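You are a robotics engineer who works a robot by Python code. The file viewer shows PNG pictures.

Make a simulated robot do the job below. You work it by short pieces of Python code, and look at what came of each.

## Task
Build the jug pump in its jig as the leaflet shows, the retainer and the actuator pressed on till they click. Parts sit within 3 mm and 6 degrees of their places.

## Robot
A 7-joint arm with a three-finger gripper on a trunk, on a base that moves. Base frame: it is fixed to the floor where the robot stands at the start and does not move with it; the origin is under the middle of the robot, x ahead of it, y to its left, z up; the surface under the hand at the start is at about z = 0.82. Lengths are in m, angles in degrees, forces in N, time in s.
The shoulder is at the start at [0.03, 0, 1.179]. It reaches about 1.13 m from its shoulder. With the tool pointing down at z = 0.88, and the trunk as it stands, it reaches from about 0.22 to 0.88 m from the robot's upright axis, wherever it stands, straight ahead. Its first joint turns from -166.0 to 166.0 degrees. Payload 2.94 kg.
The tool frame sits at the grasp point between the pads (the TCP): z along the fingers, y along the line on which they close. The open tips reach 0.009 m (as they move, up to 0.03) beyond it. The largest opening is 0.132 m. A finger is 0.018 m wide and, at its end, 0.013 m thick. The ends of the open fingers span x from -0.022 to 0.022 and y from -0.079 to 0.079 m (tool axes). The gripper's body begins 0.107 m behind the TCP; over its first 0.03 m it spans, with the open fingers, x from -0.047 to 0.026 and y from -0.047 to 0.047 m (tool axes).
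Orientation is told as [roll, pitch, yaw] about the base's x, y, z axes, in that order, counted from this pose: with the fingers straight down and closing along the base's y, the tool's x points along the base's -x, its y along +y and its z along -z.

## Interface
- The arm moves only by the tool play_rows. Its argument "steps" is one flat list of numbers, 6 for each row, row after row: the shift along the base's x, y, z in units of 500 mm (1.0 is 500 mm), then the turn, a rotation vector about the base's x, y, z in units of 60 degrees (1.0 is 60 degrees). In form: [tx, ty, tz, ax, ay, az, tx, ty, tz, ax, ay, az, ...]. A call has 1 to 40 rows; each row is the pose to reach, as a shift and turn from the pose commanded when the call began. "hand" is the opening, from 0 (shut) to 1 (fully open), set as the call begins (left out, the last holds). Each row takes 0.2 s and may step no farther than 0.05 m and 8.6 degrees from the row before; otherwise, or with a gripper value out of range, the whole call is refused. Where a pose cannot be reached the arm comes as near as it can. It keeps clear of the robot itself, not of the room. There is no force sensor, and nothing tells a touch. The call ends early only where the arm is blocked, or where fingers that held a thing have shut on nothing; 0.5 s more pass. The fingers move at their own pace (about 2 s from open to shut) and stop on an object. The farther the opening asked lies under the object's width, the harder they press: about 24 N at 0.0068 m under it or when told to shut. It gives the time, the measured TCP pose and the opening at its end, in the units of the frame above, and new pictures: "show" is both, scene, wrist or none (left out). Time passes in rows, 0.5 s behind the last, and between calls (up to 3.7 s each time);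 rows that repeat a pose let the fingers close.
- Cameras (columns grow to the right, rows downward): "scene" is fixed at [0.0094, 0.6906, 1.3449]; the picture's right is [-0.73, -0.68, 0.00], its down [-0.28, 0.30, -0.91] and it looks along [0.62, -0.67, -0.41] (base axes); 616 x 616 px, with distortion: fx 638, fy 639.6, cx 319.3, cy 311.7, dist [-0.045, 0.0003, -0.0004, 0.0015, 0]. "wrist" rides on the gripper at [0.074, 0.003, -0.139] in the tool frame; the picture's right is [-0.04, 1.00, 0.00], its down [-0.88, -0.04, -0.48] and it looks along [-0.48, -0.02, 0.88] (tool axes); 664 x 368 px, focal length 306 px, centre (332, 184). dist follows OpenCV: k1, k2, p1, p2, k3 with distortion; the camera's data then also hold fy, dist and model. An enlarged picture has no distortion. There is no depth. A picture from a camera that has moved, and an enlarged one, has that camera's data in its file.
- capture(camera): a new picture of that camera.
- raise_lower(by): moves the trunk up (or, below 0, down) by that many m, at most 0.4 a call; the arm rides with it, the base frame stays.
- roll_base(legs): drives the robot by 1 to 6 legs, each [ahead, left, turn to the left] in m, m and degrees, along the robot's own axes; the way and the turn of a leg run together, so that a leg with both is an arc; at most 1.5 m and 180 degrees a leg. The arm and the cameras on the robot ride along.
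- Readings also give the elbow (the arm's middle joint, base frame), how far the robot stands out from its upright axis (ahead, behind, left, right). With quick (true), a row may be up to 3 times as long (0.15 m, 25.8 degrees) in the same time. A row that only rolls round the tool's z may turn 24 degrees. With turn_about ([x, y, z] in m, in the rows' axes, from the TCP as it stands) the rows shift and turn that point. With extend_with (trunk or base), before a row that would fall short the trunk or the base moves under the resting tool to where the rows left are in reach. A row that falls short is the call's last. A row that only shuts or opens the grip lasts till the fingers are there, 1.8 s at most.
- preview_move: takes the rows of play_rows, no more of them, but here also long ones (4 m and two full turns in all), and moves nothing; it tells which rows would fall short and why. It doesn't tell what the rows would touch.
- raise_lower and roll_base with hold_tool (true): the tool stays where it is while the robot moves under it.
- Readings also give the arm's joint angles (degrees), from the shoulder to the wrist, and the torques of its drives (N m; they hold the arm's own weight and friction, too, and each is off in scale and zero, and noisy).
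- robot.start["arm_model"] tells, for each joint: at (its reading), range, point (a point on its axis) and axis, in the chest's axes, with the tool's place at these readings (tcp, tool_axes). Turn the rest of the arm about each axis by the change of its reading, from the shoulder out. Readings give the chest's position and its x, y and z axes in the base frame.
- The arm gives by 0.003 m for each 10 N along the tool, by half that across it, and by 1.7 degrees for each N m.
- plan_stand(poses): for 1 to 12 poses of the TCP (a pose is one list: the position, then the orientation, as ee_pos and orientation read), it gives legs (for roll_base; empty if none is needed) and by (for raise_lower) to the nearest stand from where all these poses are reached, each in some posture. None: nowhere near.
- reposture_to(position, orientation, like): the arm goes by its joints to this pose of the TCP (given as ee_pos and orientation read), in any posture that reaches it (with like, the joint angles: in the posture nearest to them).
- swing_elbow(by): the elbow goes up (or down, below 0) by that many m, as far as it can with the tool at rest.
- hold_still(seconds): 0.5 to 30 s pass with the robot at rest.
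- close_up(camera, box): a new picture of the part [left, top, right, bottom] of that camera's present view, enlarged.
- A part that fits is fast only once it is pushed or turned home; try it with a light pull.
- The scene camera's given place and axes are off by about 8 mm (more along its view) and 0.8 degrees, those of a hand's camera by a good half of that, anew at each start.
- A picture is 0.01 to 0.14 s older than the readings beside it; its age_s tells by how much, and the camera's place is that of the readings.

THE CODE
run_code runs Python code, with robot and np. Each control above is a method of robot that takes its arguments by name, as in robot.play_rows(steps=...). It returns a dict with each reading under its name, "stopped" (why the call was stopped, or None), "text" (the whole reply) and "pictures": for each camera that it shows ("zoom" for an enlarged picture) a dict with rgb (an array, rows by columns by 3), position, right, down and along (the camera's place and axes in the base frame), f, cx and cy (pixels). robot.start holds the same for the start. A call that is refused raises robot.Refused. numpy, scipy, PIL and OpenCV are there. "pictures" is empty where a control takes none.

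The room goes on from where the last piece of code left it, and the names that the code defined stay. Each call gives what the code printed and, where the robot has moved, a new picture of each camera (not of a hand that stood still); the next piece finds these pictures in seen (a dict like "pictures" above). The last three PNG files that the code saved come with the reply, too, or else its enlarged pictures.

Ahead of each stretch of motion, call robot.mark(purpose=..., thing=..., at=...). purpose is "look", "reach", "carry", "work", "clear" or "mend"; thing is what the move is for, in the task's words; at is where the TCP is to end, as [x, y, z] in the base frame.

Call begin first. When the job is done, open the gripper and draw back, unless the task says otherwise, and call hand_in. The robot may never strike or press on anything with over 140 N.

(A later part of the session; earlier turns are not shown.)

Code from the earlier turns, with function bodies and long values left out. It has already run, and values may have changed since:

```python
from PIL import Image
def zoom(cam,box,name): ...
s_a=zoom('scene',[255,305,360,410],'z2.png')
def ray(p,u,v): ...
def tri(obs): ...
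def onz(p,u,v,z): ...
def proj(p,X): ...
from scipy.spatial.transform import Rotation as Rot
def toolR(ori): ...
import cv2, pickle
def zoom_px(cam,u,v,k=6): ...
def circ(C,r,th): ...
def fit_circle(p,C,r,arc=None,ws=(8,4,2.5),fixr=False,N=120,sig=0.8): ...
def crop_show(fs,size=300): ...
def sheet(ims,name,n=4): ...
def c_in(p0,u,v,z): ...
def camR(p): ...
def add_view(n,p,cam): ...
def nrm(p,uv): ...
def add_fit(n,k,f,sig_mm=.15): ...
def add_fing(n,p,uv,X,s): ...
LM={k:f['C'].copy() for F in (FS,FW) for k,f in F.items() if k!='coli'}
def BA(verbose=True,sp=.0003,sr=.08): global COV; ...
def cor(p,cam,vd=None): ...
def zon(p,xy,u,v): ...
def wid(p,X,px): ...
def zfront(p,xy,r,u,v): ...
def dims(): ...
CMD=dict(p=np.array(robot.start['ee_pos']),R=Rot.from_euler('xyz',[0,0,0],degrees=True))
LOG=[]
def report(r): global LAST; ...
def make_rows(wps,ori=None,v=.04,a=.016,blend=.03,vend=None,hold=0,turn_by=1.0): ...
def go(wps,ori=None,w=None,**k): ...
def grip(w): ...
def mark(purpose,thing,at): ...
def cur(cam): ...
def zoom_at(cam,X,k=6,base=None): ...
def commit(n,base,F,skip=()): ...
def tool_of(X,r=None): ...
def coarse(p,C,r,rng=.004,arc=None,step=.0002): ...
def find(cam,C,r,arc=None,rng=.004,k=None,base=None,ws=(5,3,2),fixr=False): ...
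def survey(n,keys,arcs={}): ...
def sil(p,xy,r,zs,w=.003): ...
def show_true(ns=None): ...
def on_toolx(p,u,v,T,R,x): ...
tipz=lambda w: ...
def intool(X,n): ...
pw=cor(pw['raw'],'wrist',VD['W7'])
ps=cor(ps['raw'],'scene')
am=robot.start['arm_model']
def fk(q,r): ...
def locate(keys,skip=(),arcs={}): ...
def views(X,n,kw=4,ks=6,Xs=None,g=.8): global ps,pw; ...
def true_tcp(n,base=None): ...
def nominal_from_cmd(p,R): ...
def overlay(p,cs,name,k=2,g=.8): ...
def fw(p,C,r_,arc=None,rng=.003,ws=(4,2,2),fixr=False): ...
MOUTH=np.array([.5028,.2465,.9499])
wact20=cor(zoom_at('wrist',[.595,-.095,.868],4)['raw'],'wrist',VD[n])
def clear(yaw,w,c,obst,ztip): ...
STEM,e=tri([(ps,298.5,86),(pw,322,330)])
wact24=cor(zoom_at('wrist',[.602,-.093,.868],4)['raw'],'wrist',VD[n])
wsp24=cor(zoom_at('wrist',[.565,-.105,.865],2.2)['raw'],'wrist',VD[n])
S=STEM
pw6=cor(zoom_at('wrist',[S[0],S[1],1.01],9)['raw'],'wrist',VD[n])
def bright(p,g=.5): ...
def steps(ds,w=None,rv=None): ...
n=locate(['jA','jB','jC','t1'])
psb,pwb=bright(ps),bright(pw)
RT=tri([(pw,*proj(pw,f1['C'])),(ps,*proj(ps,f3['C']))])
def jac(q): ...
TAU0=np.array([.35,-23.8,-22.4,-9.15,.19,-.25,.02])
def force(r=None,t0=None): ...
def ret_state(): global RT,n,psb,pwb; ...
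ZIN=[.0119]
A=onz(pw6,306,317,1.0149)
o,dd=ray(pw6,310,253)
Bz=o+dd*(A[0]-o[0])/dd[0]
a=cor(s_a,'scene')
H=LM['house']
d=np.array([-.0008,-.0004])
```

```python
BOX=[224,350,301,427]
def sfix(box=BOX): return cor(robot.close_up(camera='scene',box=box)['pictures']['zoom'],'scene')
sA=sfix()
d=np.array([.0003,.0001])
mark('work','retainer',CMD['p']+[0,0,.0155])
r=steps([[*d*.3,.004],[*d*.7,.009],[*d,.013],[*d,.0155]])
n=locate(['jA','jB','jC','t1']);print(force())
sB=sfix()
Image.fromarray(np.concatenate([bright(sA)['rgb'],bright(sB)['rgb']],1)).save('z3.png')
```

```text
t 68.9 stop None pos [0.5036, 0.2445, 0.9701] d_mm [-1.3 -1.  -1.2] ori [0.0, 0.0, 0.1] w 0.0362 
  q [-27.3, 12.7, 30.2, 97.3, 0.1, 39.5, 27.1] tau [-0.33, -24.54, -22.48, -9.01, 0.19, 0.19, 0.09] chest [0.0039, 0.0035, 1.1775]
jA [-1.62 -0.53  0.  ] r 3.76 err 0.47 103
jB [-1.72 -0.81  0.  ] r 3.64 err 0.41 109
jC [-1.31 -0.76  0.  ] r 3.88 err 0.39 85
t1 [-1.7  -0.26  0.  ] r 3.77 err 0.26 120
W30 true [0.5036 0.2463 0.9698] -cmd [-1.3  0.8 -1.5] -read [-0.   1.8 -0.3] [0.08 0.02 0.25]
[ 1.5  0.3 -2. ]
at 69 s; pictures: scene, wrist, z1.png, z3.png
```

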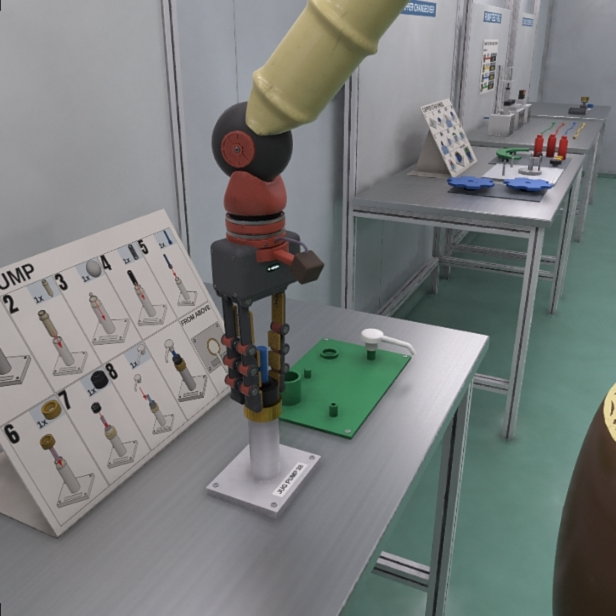

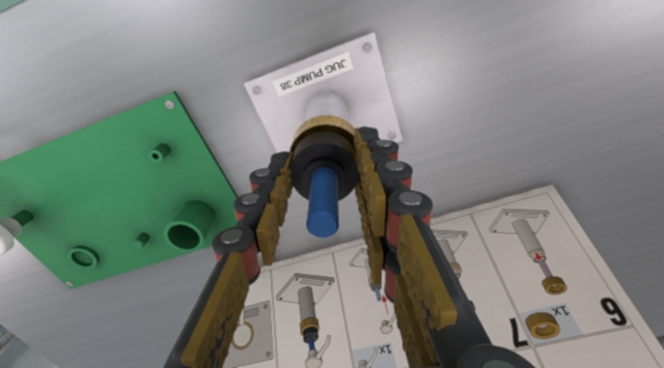

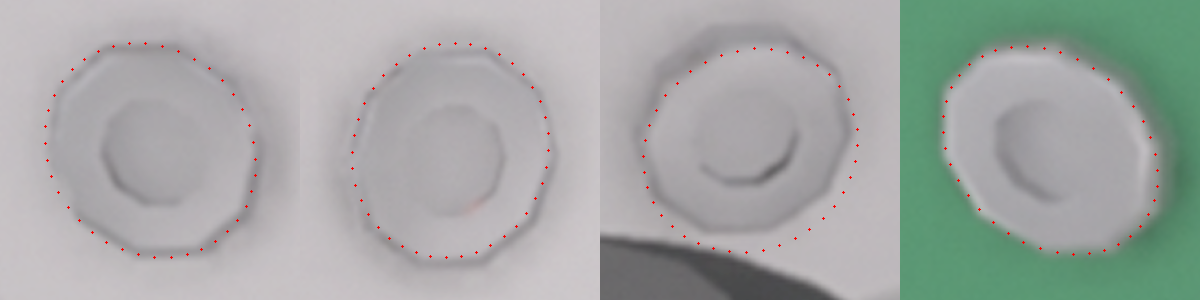

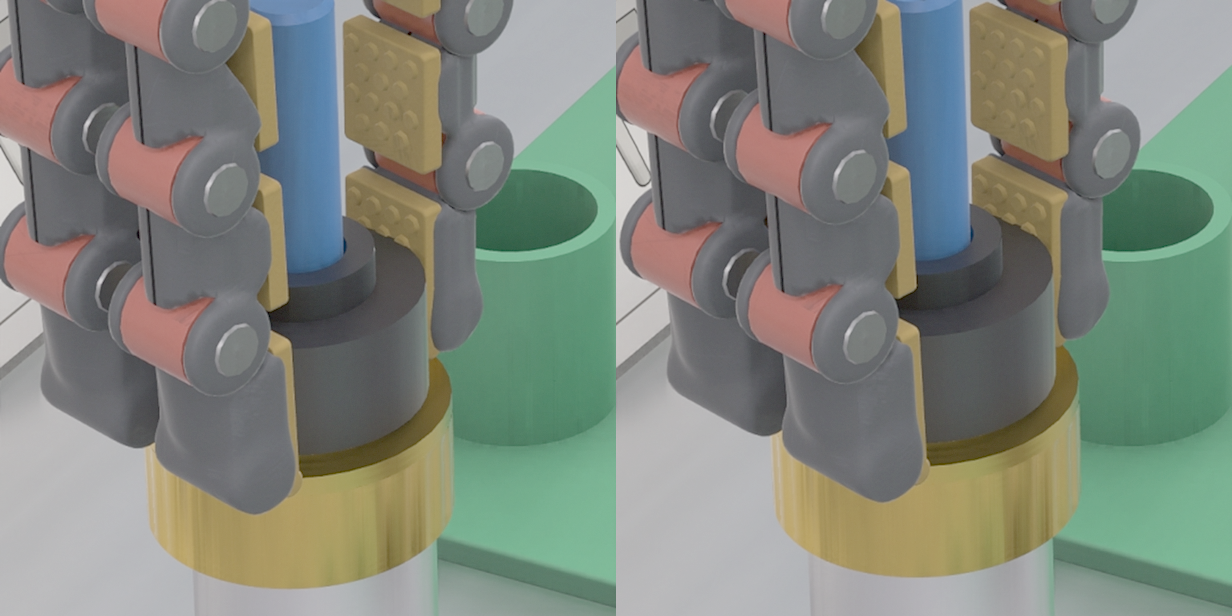

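```python
views(MOUTH+[0,0,.0],n,3.8,14,Xs=MOUTH+[-.004,-.004,-.002],g=.5);psb,pwb=bright(ps),bright(pw)
def both(z,r_,aw,as_,rng=.0015):
    f1=fw(pwb,[S[0],S[1],z],r_,arc=aw,rng=rng,fixr=True);f3=fw(psb,[S[0],S[1],z],r_,arc=as_,rng=rng,fixr=True)
    X,e=tri([(pw,*proj(pw,f1['C'])),(ps,*proj(ps,f3['C']))]);print(r_,X,np.round(e,2),f1['n'],f3['n'],round(f1['err'],2),round(f3['err'],2));return X,r_
cs=[both(.9635,.0115,[(-100,100)],[(0,120)]),both(.9578,.019,[(-70,70)],[(0,120)]),both(.9403,.019,[(-45,45)],[(0,80)]),both(.9388,.02325,[(-55,55)],[(0,95)])]
overlay(pw,cs,'z2.png',2,g=.5);overlay(ps,cs,'z3.png',1.6,g=.5)
```

```text
0.0115 [0.502  0.2462 0.9635] [0.1 0.1] 58 37 0.24 0.21
0.019 [0.5022 0.2462 0.9574] [0.04 0.04] 42 36 0.25 0.22
0.019 [0.5022 0.2462 0.9394] [0.05 0.05] 30 26 0.2 0.25
0.02325 [0.5026 0.247  0.9382] [0. 0.] 32 30 0.22 0.27
at 69 s; pictures: z2.png, z3.png
```

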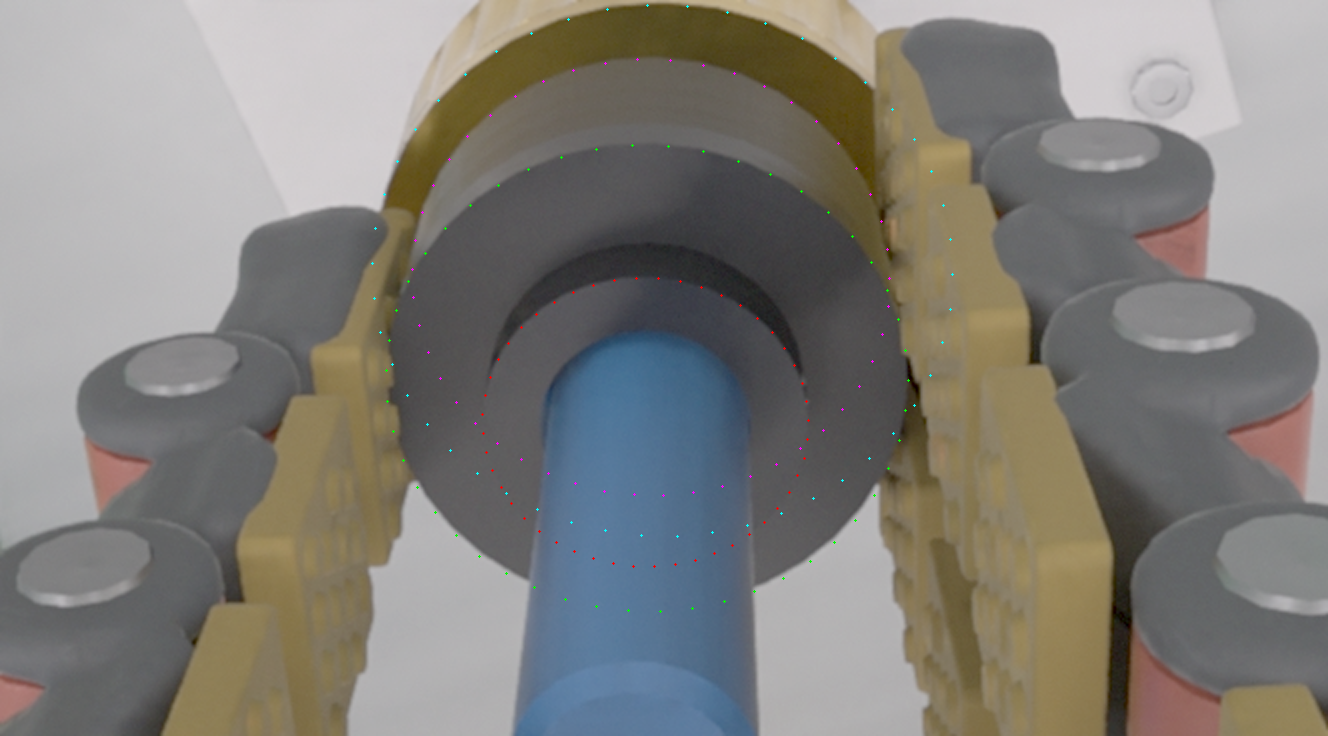

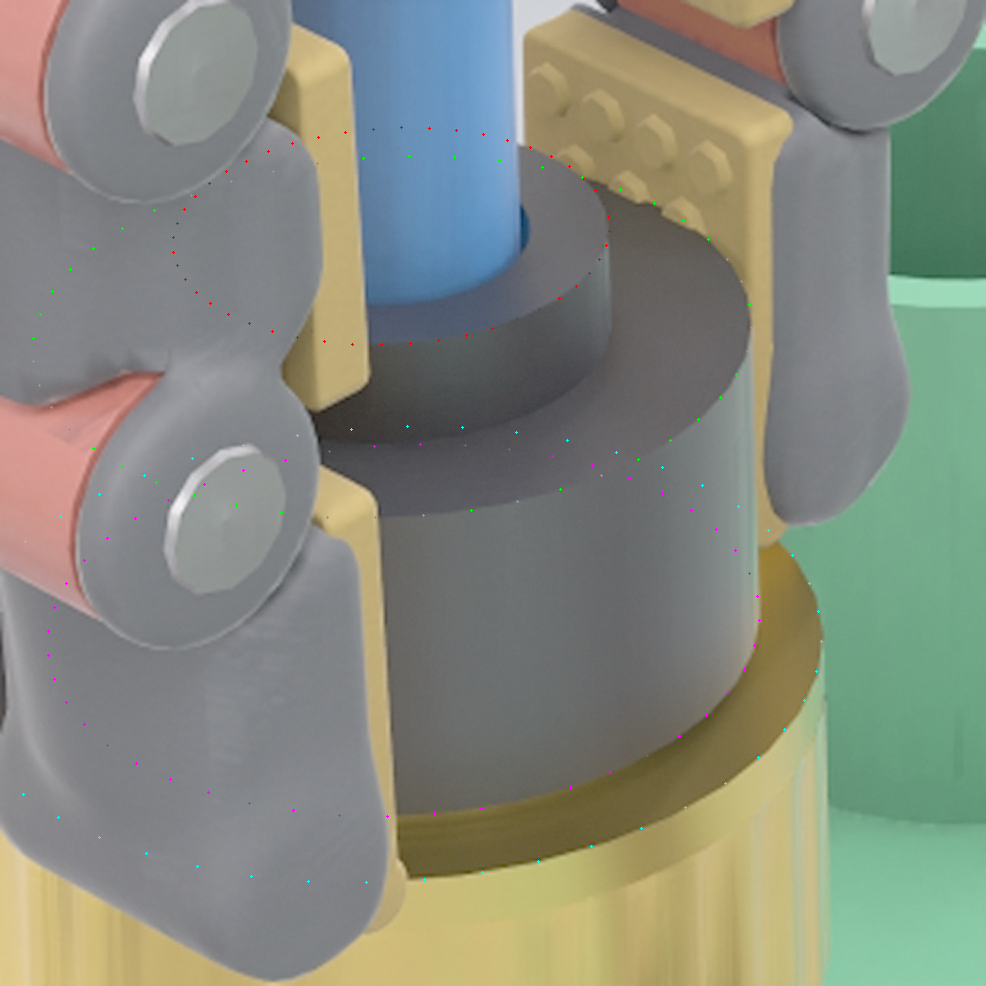

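```python
mark('work','retainer',[.5043,.2453,.985])
d=np.array([-.0004,-.0001])
r=steps([[*d*0,-.0033]]*3+[[*d*.3,.002],[*d*.7,.011],[*d,.017],[*d,.0185]],w=.043)
r=grip(.0255)
n=locate(['jA','jB','t1']);views(MOUTH+[0,0,.005],n,3.8,10,Xs=MOUTH+[0,0,.002],g=.5);psb,pwb=bright(ps),bright(pw)
cs=[both(.961,.0115,[(-80,80)],[(0,100)]),both(.955,.019,[(-40,70)],[(10,100)]),both(.937,.019,[(-35,45)],[(0,80)]),both(.936,.02325,[(-35,55)],[(0,95)])]
sC=sfix()
```

```text
t 70.6 stop None pos [0.5038, 0.246, 0.9879] d_mm [-0.7  0.6 -1.9] ori [-0.1, 0.1, 0.1] w 0.0434 
  q [-27.3, 11.5, 29.3, 97.4, 0.0, 41.8, 27.2] tau [0.91, -23.74, -21.96, -9.13, 0.18, -0.28, -0.06] chest [0.004, 0.0035, 1.1775]
t 71.6 stop None pos [0.504, 0.2469, 0.9898] d_mm [-0.5  1.5  0. ] ori [-0.2, 0.3, 0.1] w 0.0262 
  q [-27.3, 11.4, 29.3, 97.4, 0.0, 41.9, 27.3] tau [0.15, -23.53, -21.97, -9.27, 0.17, -0.25, 0.02] chest [0.004, 0.0034, 1.1775]
jA [0.13 0.53 0.  ] r 3.73 err 0.57 113
jB [-0.17  0.99  0.  ] r 3.67 err 0.55 107
t1 [0.31 0.27 0.  ] r 3.77 err 0.25 120
W31 true [0.5033 0.2461 0.9897] -cmd [-1.2  0.7 -0.1] -read [-0.7 -0.8 -0.1] [-0.07  0.31  0.24]
0.0115 [0.5025 0.246  0.961 ] [0.14 0.14] 51 23 0.24 0.3
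0.019 [0.5026 0.246  0.955 ] [0.18 0.18] 36 29 0.21 0.25
0.019 [0.5024 0.246  0.9369] [0.12 0.12] 26 26 0.2 0.25
0.02325 [0.5024 0.2468 0.936 ] [0.22 0.22] 30 31 0.23 0.25
at 72 s; pictures: scene, wrist, z1.png, z2.png, z3.png
```

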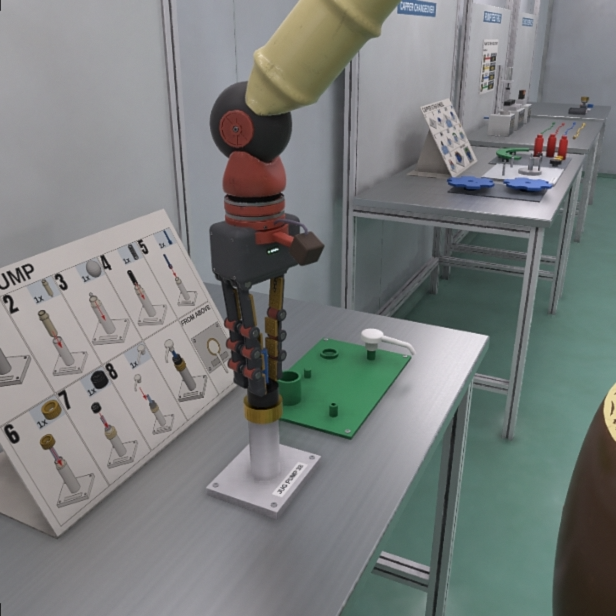

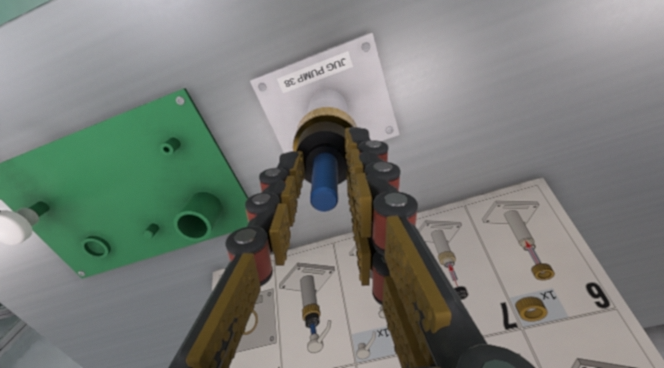

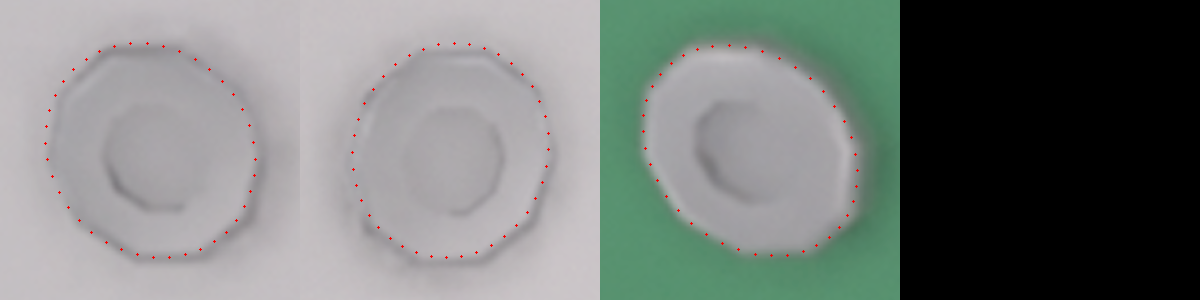

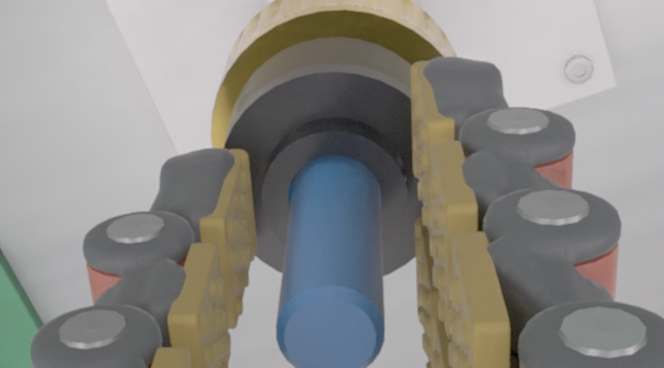

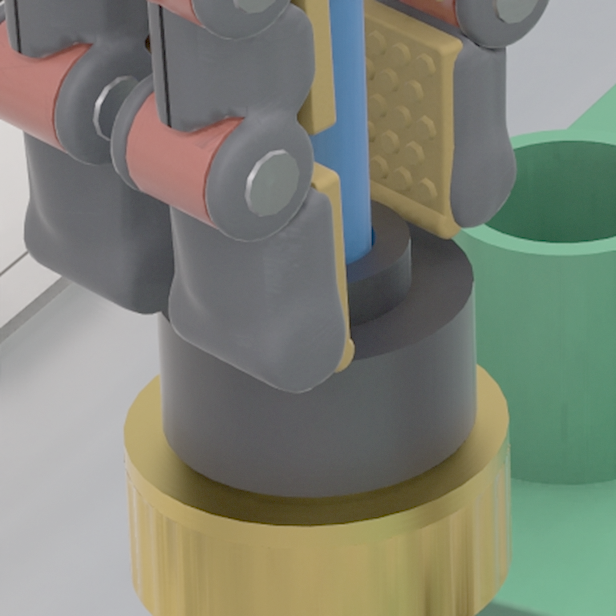

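```python
d=np.array([-.0020,-.0008])
r=steps([[*d*f,-z] for f,z in ((.2,.003),(.3,.007),(.5,.012),(.7,.017),(.9,.022),(1,.0245),(1,.0245))])
n=locate(['jA','jB','t1']);print(force());views(MOUTH+[0,0,.005],n,3.8,10,Xs=MOUTH+[0,0,.002],g=.5);psb,pwb=bright(ps),bright(pw)
cs=[both(.9605,.0115,[(-80,80)],[(0,100)]),both(.9545,.019,[(-40,60)],[(10,80)]),both(.9365,.019,[(-35,45)],[(0,80)]),both(.936,.02325,[(-35,55)],[(0,95)])]
sD=sfix();Image.fromarray(np.concatenate([bright(sC)['rgb'],bright(sD)['rgb']],1)).save('z3.png')
```

```text
t 73.6 stop None pos [0.5037, 0.2446, 0.9858] d_mm [ 1.2 -0.  20.5] ori [0.2, -0.4, 0.1] w 0.0273 
  q [-27.3, 12.3, 29.5, 96.8, 0.0, 41.0, 27.2] tau [-0.67, -1.4, -2.29, 0.5, 0.19, -2.35, 0.04] chest [-0.0016, 0.0001, 1.1781]
jA [-0.17 -0.32  0.  ] r 3.91 err 0.26 118
jB [-0.27 -0.79  0.  ] r 3.67 err 0.45 107
t1 [-0.21 -0.37  0.  ] r 3.76 err 0.26 120
W32 true [0.5025 0.2454 0.986 ] -cmd [ 0.   0.8 20.7] -read [-1.2  0.8  0.2] [ 0.32 -0.36  0.22]
[-6.5 -4.  46.1]
0.0115 [0.5024 0.2458 0.9609] [0.06 0.06] 53 24 0.02 0.29
0.019 [0.5025 0.2458 0.9549] [0. 0.] 31 21 0.24 0.2
0.019 [0.5024 0.2459 0.9368] [0.06 0.06] 26 26 0.22 0.23
0.02325 [0.5024 0.2466 0.9359] [0.07 0.07] 28 30 0.19 0.23
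at 74 s; pictures: scene, wrist, z1.png, z2.png, z3.png
```

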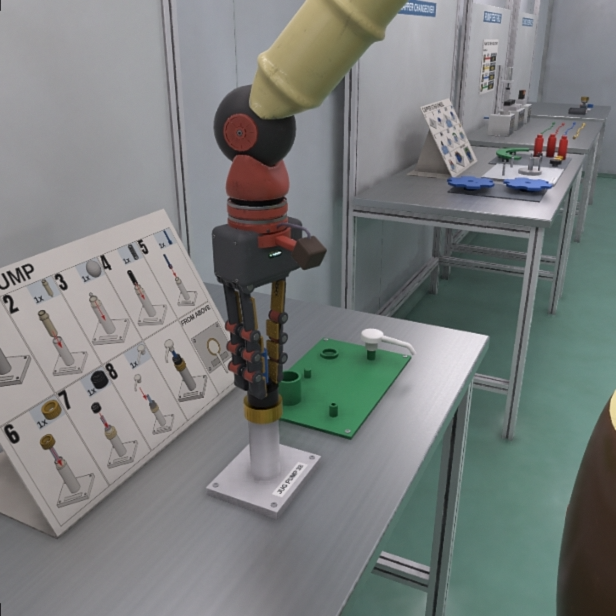

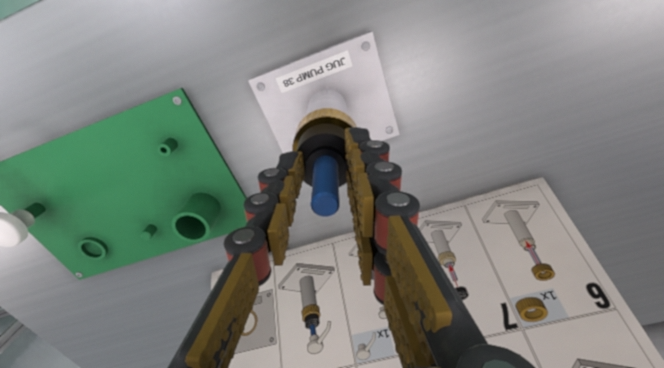

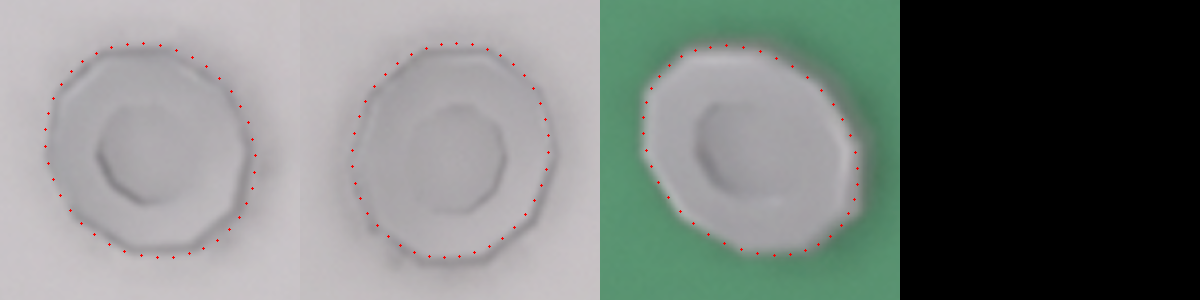

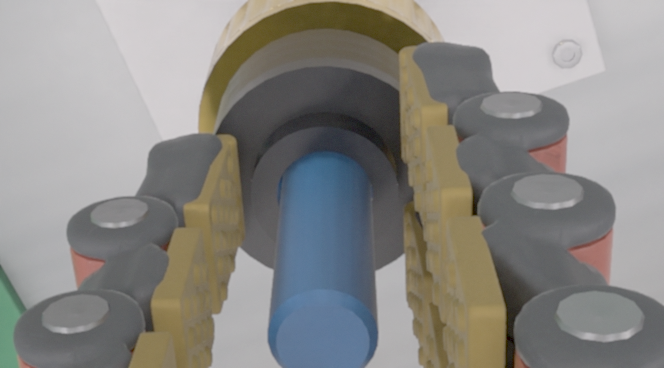

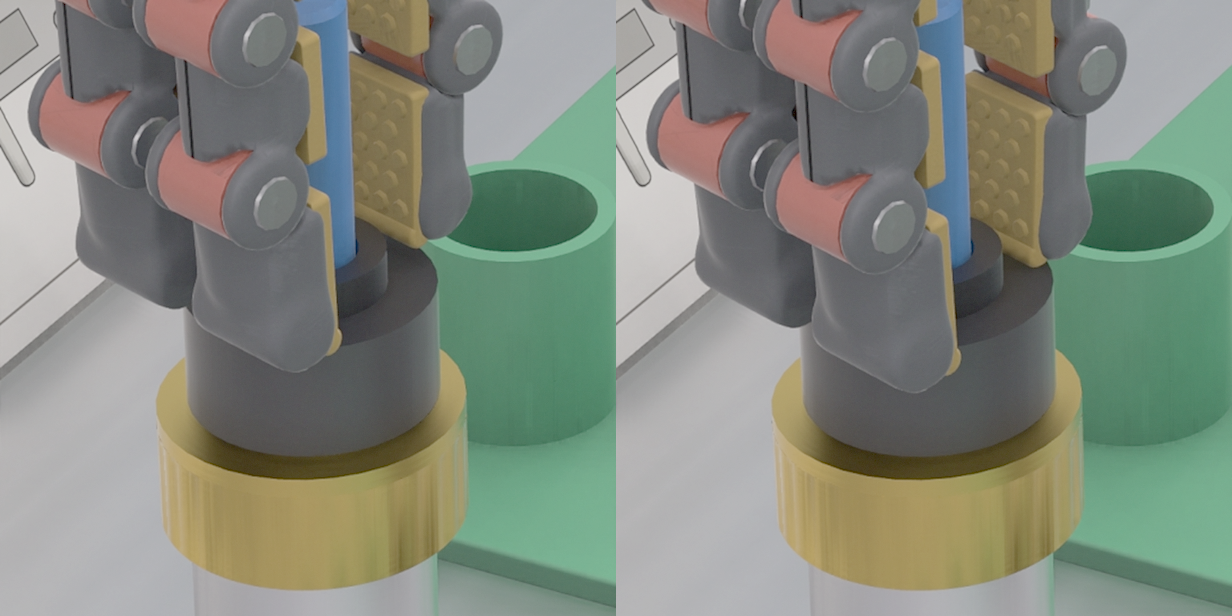

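```python
e1=(LM['jB']-LM['jA']+LM['jC']-LM['jD'])/2;e2=(LM['jA']-LM['jD']+LM['jB']-LM['jC'])/2
print('plate',np.linalg.norm(e1),np.linalg.norm(e2),np.degrees(np.arctan2(e1[1],e1[0]))+90,np.degrees(np.arctan2(e2[1],e2[0]))%360,'tray',np.degrees(np.arctan2(*(LM['t1']-LM['t2'])[[1,0]]))+90)
Hm=cv2.getPerspectiveTransform(np.float32([(262,297),(394,208),(478,364),(351,460)]),np.float32([(-51,41),(51,41),(51,-41),(-51,-41)]))
print('leaflet: head, spout root, tip',cv2.perspectiveTransform(np.float32([[(373,331),(395,370),(454,481)]]),Hm))
A0=np.array([.6017,-.0925,.868])
sact=zoom_at('scene',[.575,-.102,.862],8)
print(sil(sact,A0,.0108,[.849,.851],.002));print(sil(sact,A0,.007,[.83,.834],.002)[1]);print(sil(sact,A0,.019,[.866,.869],.002)[1])
for q in (wact20,wact24): print(sil(q,A0,.007,[.829,.833],.002),sil(q,A0,.019,[.865,.868,.871],.002)[1])
Image.fromarray(sact['rgb']).save('z1.png');overlay(wsp24,[],'z2.png',2,1.3);overlay(wact20,[([A0[0],A0[1],.8635],.019),([A0[0],A0[1],.8455],.0108),([A0[0],A0[1],.8245],.007)],'z3.png',2,1.3)
```

```text
plate 0.10212723053444152 0.08231671123897288 197.40405649910122 197.4458613105192 tray 197.39087215423092
leaflet: head, spout root, tip [[[  0.1602   0.1374]
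  [  0.6481 -20.1888]
  [ -0.0222 -77.4171]]]
(array([0.7922, 0.6102]), array([[ 0.849 ,  1.58  , 10.78  , 19.7554],
       [ 0.851 ,  1.54  , 10.84  , 24.9156]]))
[[ 0.83    1.34    7.16   24.8405]
 [ 0.834   1.36    7.08   30.0366]]
[[ 0.866   1.1    18.82    4.0063]
 [ 0.869   0.84   19.08   11.3975]]
(array([0.9102, 0.4141]), array([[ 0.829 ,  1.78  ,  7.    , 16.2038],
       [ 0.833 ,  1.75  ,  6.99  , 25.5925]])) [[ 0.865   0.4    19.5763  5.4892]
 [ 0.868   0.88   19.      3.7022]
 [ 0.871  -0.23   20.0036  1.7534]]
(array([0.7917, 0.6109]), array([[ 0.829 ,  1.36  ,  6.9201, 12.1744],
       [ 0.833 ,  1.31  ,  6.9101, 15.2242]])) [[ 0.865   1.21   18.433   3.569 ]
 [ 0.868  -0.4    19.9549  7.9682]
 [ 0.871   0.74   18.6618 23.6186]]
at 74 s; pictures: z1.png, z2.png, z3.png
```

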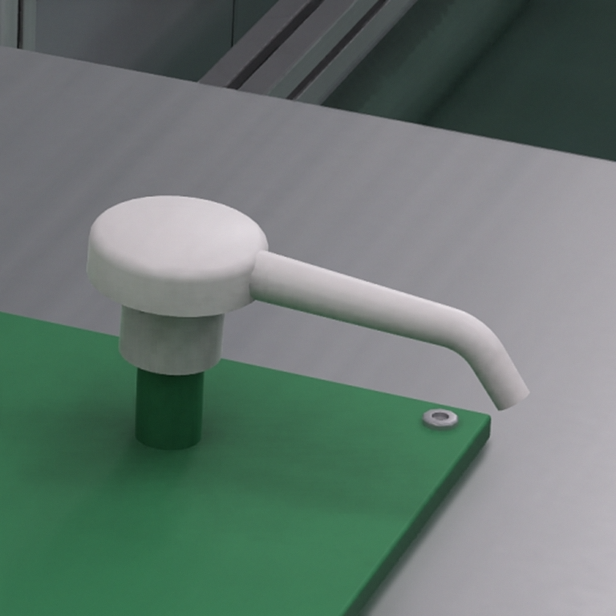

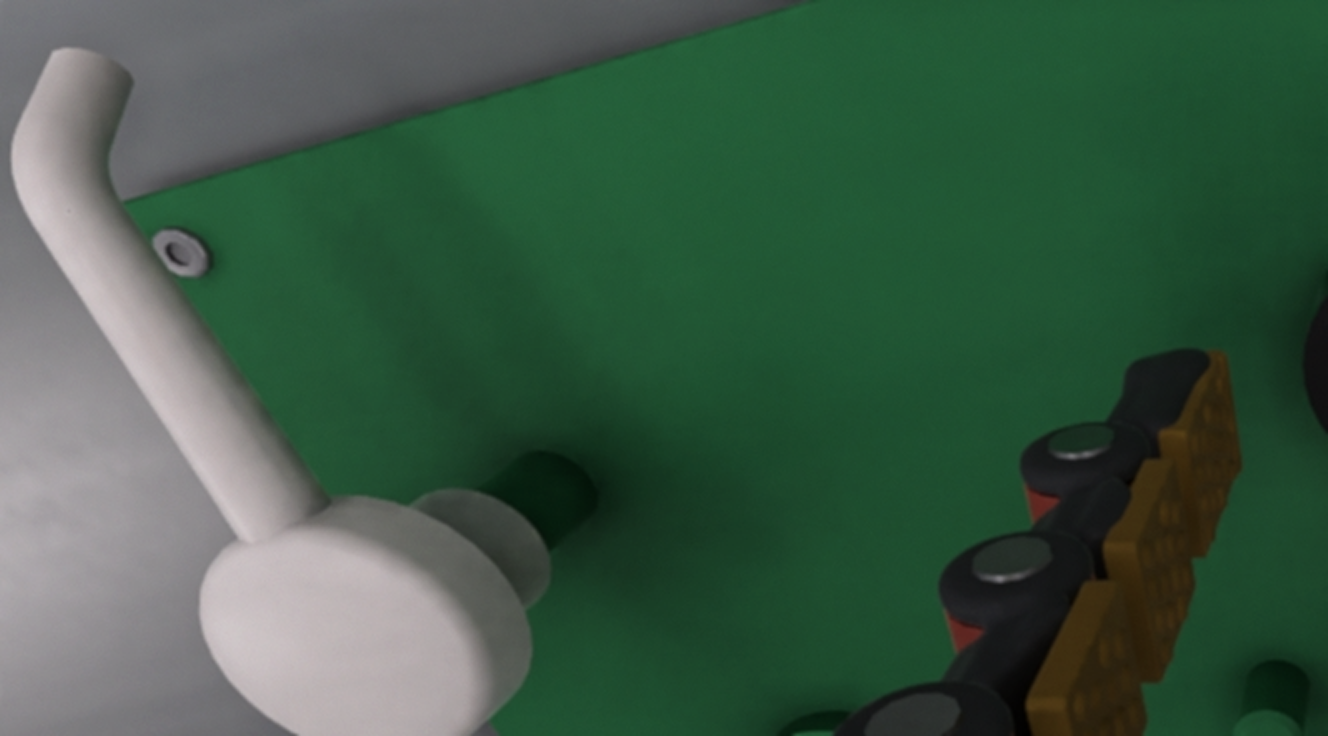

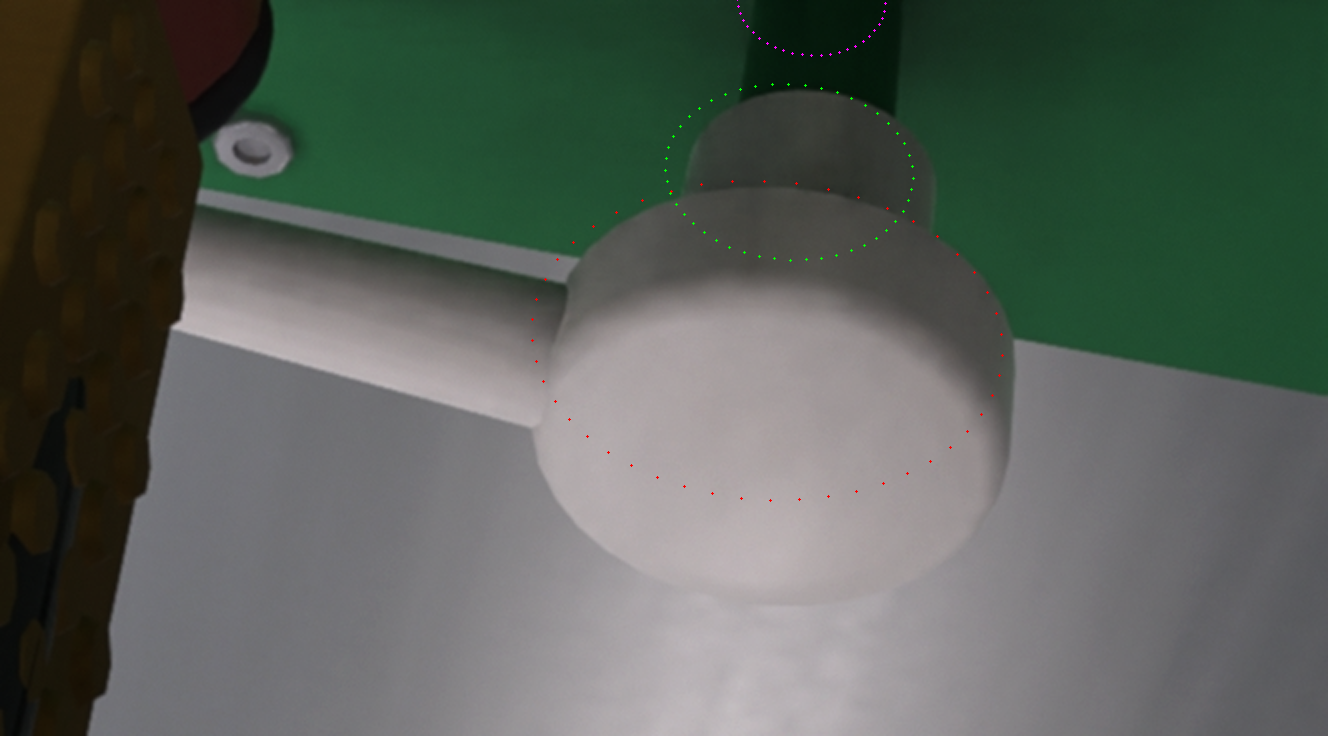

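```python
A0=np.array([.6036,-.0933,.868])
TIP,e=tri([(sact,514,402),(wsp24,46,33)]);print(TIP,e,np.degrees(np.arctan2(*(TIP-A0)[[1,0]]))%360)
p=np.array([.5038,.2452,1.044])
mark('clear','retainer',p)
go([[p[0],p[1],.99],p],0,a=.010,blend=.01)
t=np.array([A0[0],A0[1],.8905])-np.array([-.0011,.0004,-.0004])
mark('reach','actuator',t)
r=go([[p[0]+.03,p[1]-.10,1.048],[t[0],t[1],.97],t],18,w=.052,blend=[.05,.04],a=.010,turn_by=.85)
n=locate(['t1','t2','t3']);print(intool(A0,n));views([.58,-.1,.868],n,2.1,6,g=1)
```

```text
[ 0.5314 -0.1162  0.8493] [0.138052398606047, 0.13805239860616914] 197.5867278169228
t 74.7 stop stopped in row 4: the held thing left the tool; the commanded pose is now the measured one pos [0.5005, 0.2449, 1.0184] d_mm [ -3.3  -0.3 -25.6] ori [0.1, -0.1, 0.2] w 0.0281 
  q [-27.3, 9.3, 27.9, 97.7, 0.1, 44.8, 27.2] tau [0.72, -21.68, -21.78, -9.88, 0.28, -0.28, 0.02] chest [0.0035, 0.0023, 1.1773]
t: 74.7
ee_pos: [0.5005, 0.2449, 1.0184]
orientation: [0.1, -0.1, 0.2]
grip_width: 0.0281
joint angles: [-27.3, 9.3, 27.9, 97.7, 0.1, 44.8, 27.2]
joint torques: [0.72, -21.68, -21.78, -9.88, 0.28, -0.28, 0.02]
elbow: [0.2104, 0.0933, 1.5538]
joints allow a turn about the tool's z of: [140.0, -200.0]
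trunk travel left (down, up): [-0.242, 0.298]
robot x, y, heading: [0.0033, 0.0036, 0.3]
stands out: [0.566, 0.27, 0.305, 0.27]
chest position: [0.0035, 0.0023, 1.1773]
chest axes: [[1.0, 0.0, -0.0028], [0.0, 1.0, -0.0021], [0.0028, 0.0021, 1.0]]
stopped in row 4: the held thing left the tool; the commanded pose is now the measured one
t 77.1 stop stopped in row 6: the arm was blocked; the commanded pose is now the measured one pos [0.5171, 0.2009, 1.0205] d_mm [-87.6 294.6 129.6] ori [3.7, 0.7, 4.6] w 0.0744 
  q [-19.8, 8.1, 28.4, 98.7, 5.6, 44.3, 11.5] tau [7.34, -19.79, -19.17, -7.39, -2.47, 0.41, -0.09] chest [0.0032, 0.0072, 1.178]
t: 77.1
ee_pos: [0.5171, 0.2009, 1.0205]
orientation: [3.7, 0.7, 4.6]
grip_width: 0.0744
joint angles: [-19.8, 8.1, 28.4, 98.7, 5.6, 44.3, 11.5]
joint torques: [7.34, -19.79, -19.17, -7.39, -2.47, 0.41, -0.09]
elbow: [0.2163, 0.0697, 1.5563]
joints allow a turn about the tool's z of: [150.0, -180.0]
trunk travel left (down, up): [-0.242, 0.298]
robot x, y, heading: [-0.0037, 0.0043, 0.2]
stands out: [0.583, 0.27, 0.282, 0.27]
chest position: [0.0032, 0.0072, 1.178]
chest axes: [[1.0, 0.0039, -0.0034], [-0.0039, 1.0, -0.0046], [0.0034, 0.0046, 1.0]]
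stopped in row 6: the arm was blocked; the commanded pose is now the measured one
t1 [ 0.07 -0.5   0.  ] r 3.73 err 0.25 120
t2 [ 0.67 -1.13  0.  ] r 3.89 err 0.2 39
t3 [ 0.16 -0.21  0.  ] r 3.79 err 0.24 120
skipped ['t2']
W33 true [0.5161 0.2016 1.0209] -cmd [-88.6 295.3 130. ] -read [-1.   0.7  0.4] [3.77 0.61 4.71]
[-0.0647 -0.3105  0.132 ]
at 77 s; pictures: scene, wrist, z1.png, z2.png, z3.png
```

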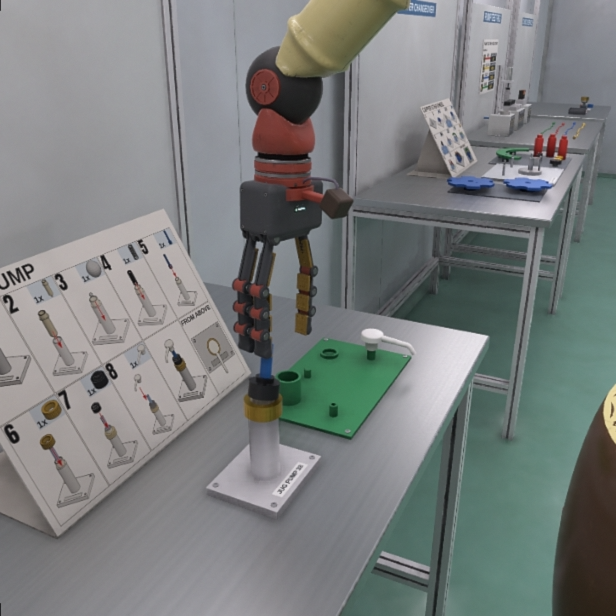

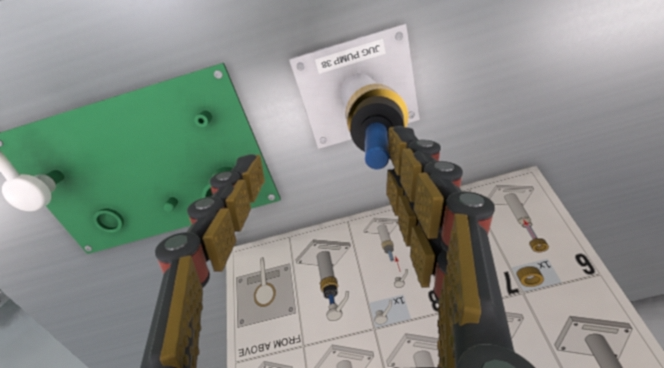

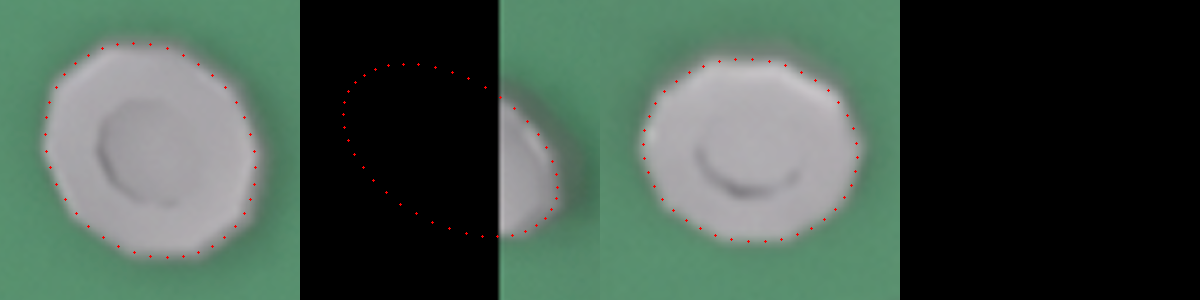

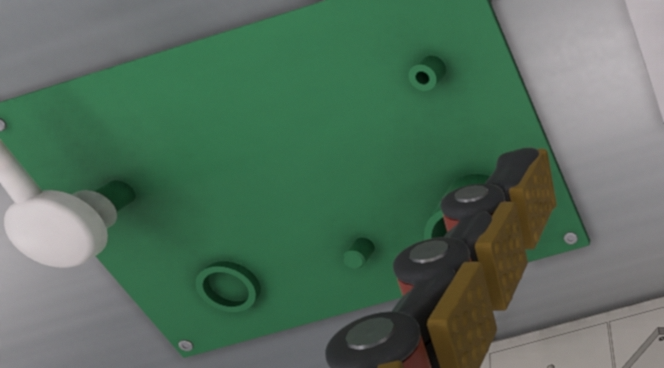

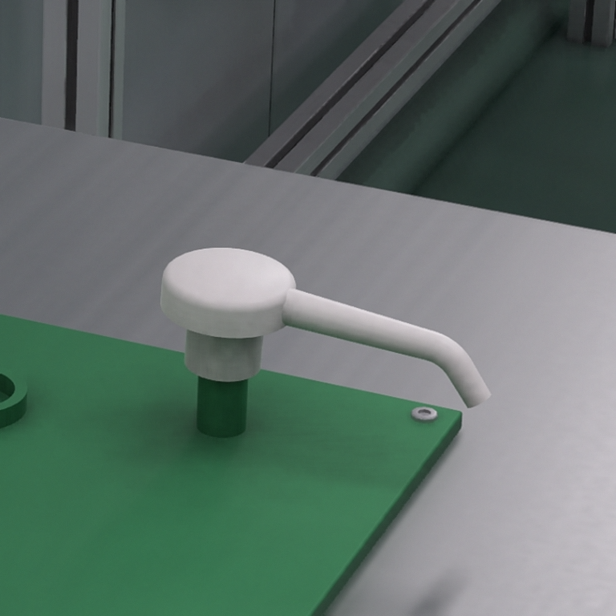

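```python
print(force())
views(STEM+[0,0,-.02],n,3,5,Xs=STEM+[0,0,-.025],g=.7)
print('stem in tool',intool(STEM,n))
print(sil(ps,[.5025,.246],.007,[.968,.975,.982],.005)[1],sil(ps,[.5025,.246],.019,[.942,.95],.003)[1],sil(ps,LM['jig'],.0187,[.86,.89,.91],.002)[1])
```

```text
[-2.1 12.9  4.4]
stem in tool [0.0091 0.0441 0.0209]
[[ 0.968  -1.58    9.1999 27.7247]
 [ 0.975  -4.37    6.81   41.1725]
 [ 0.982  -4.8     7.      7.6384]] [[ 0.942  -0.81   18.5902 22.4851]
 [ 0.95   -1.6    19.12   17.0667]] [[ 0.86    1.54   18.4601  9.6935]
 [ 0.89    0.67   18.0902 10.9327]
 [ 0.91    0.07   18.9299 16.3229]]
at 77 s; pictures: z2.png, z3.png
```

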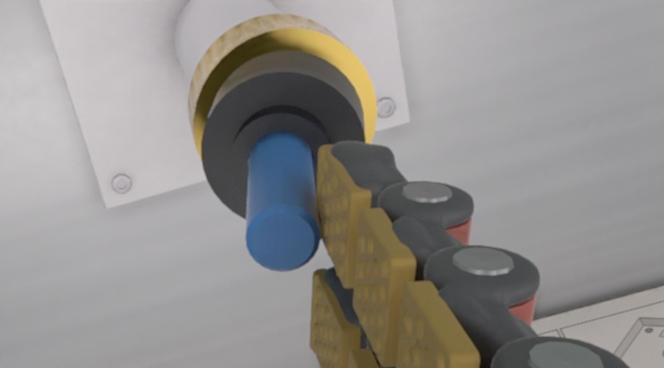

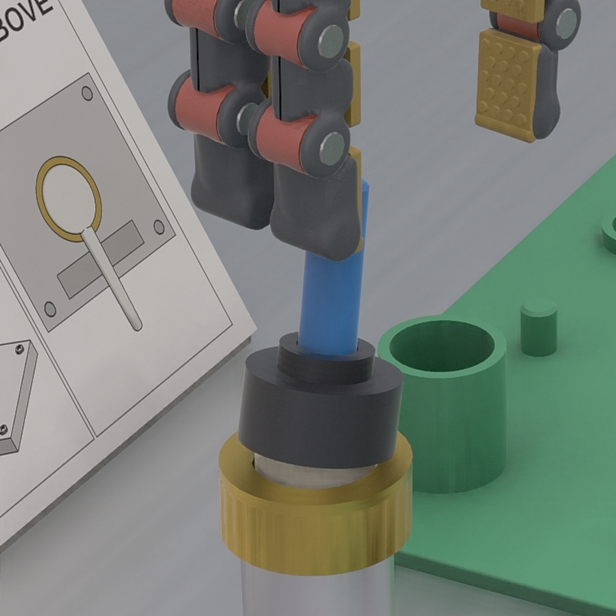

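```python
class Stop(Exception): pass
_go,_steps=go,steps
def _guard(f):
    def g(*a,**k):
        r=f(*a,**k)
        if r['stopped']:
            CMD.update(p=np.array(r['ee_pos']),R=Rot.from_euler('xyz',r['orientation'],degrees=True));raise Stop(r['stopped'])
        return r
    return g
go,steps,grip=_guard(_go),_guard(_steps),_guard(grip)
def rebase(n):
    T,R=true_tcp(n);CMD.update(p=T.copy(),R=R)
rebase(n)
t=np.array([.504,.243,1.021])
mark('mend','piston',t)
r=go([t],0,w=.078,a=.006)
n=locate(['jA','jB','t1','t3']);print(force());views(STEM+[0,0,-.03],n,3,6,Xs=STEM+[0,0,-.03],g=.6)
```

```text
t 78.8 stop None pos [0.5041, 0.2422, 1.0197] d_mm [ 0.1 -0.8 -1.3] ori [-1.1, -0.2, 0.0] w 0.0773 
  q [-27.2, 9.4, 27.9, 97.4, -1.4, 45.4, 28.4] tau [0.45, -22.48, -22.24, -9.95, 0.31, -0.22, -0.04] chest [0.0046, 0.0048, 1.1769]
jA [ 1.09 -0.29  0.  ] r 3.69 err 0.35 108
jB [ 1.33 -0.15  0.  ] r 3.9 err 0.28 118
t1 [ 1.3  -0.23  0.  ] r 3.77 err 0.24 120
t3 [ 1.15 -0.2   0.  ] r 3.82 err 0.25 120
W34 true [0.5035 0.243  1.0205] -cmd [-0.5  0.  -0.5] -read [-0.6  0.8  0.8] [-0.94 -0.13  0.2 ]
[-0.2 -0.5  0.7]
at 79 s; pictures: scene, wrist, z1.png, z2.png, z3.png
```

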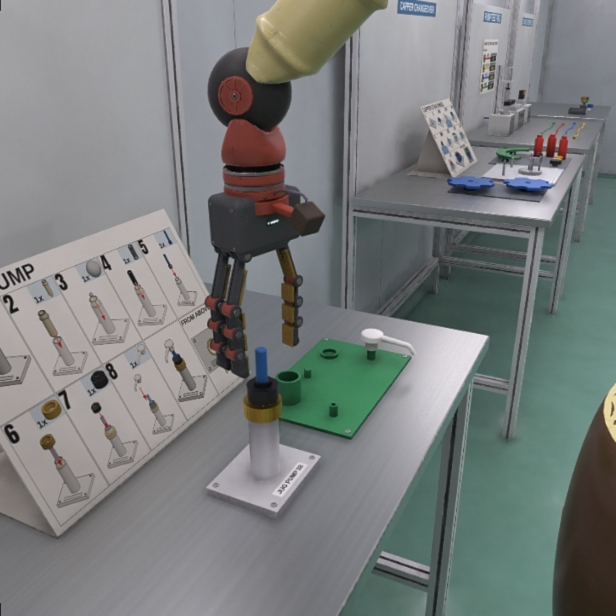

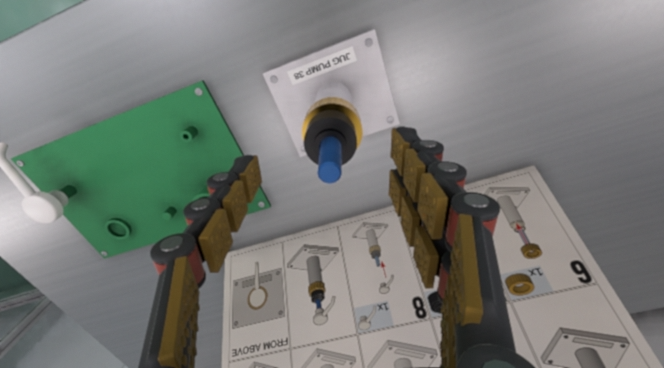

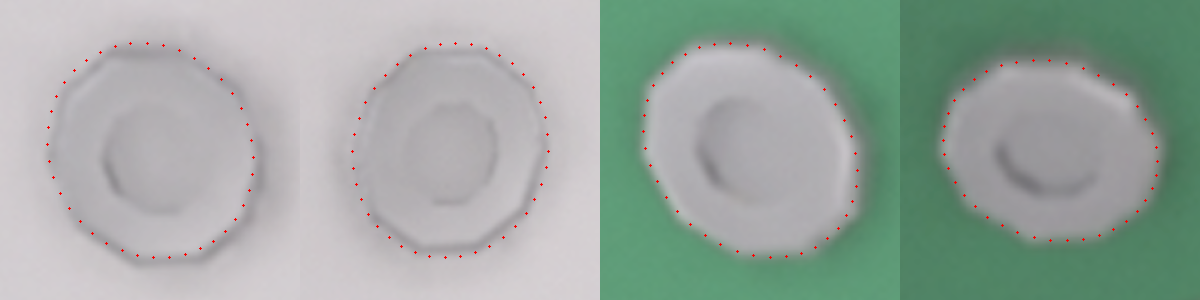

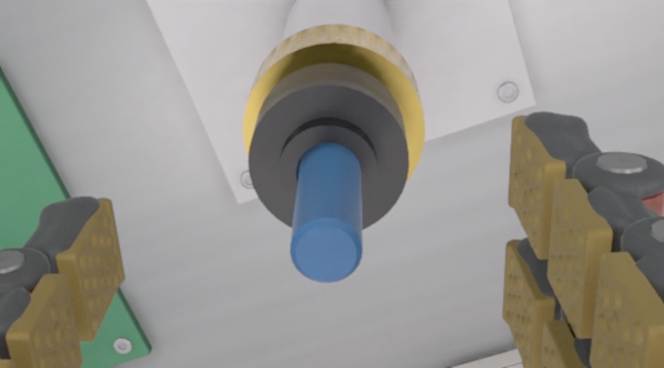

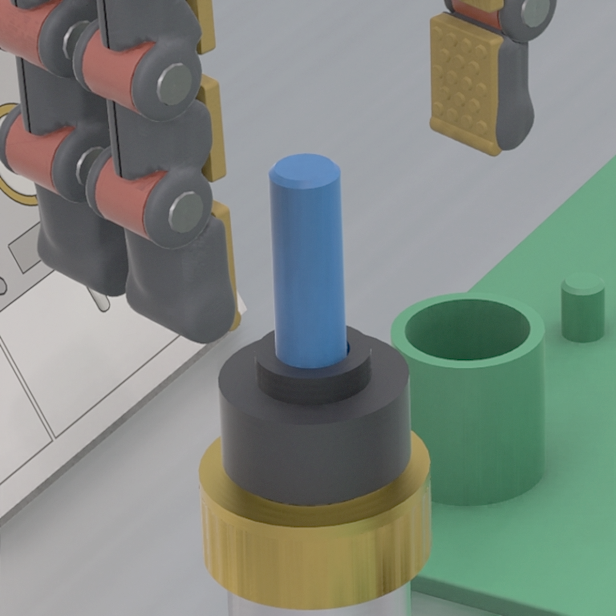

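```python
views(MOUTH+[0,0,.02],n,4,8,Xs=MOUTH+[0,0,.012],g=.5);psb,pwb=bright(ps),bright(pw)
cs=[both(.9635,.0115,[(-100,100)],[(-100,100)],.002),both(.9575,.019,[(-120,120)],[(-120,120)],.002),both(.9395,.019,[(-45,45)],[(-80,80)],.002),both(.936,.02325,[(-90,90)],[(-100,100)]),both(1.0018,.00695,[(-100,100)],[(-90,90)],.002)]
overlay(pw,cs,'z2.png',2,g=.5);overlay(ps,cs,'z3.png',1.6,g=.5)
```

```text
0.0115 [0.5038 0.245  0.9621] [0.01 0.01] 54 53 0.24 0.24
0.019 [0.504  0.2449 0.9561] [0.09 0.09] 78 70 0.51 0.27
0.019 [0.5038 0.245  0.9381] [0.04 0.04] 30 40 0.24 0.24
0.02325 [0.5036 0.2459 0.9359] [0.1 0.1] 59 66 0.25 0.25
0.00695 [0.5038 0.2454 1.0017] [0.02 0.02] 62 56 0.21 0.24
at 79 s; pictures: z2.png, z3.png
```

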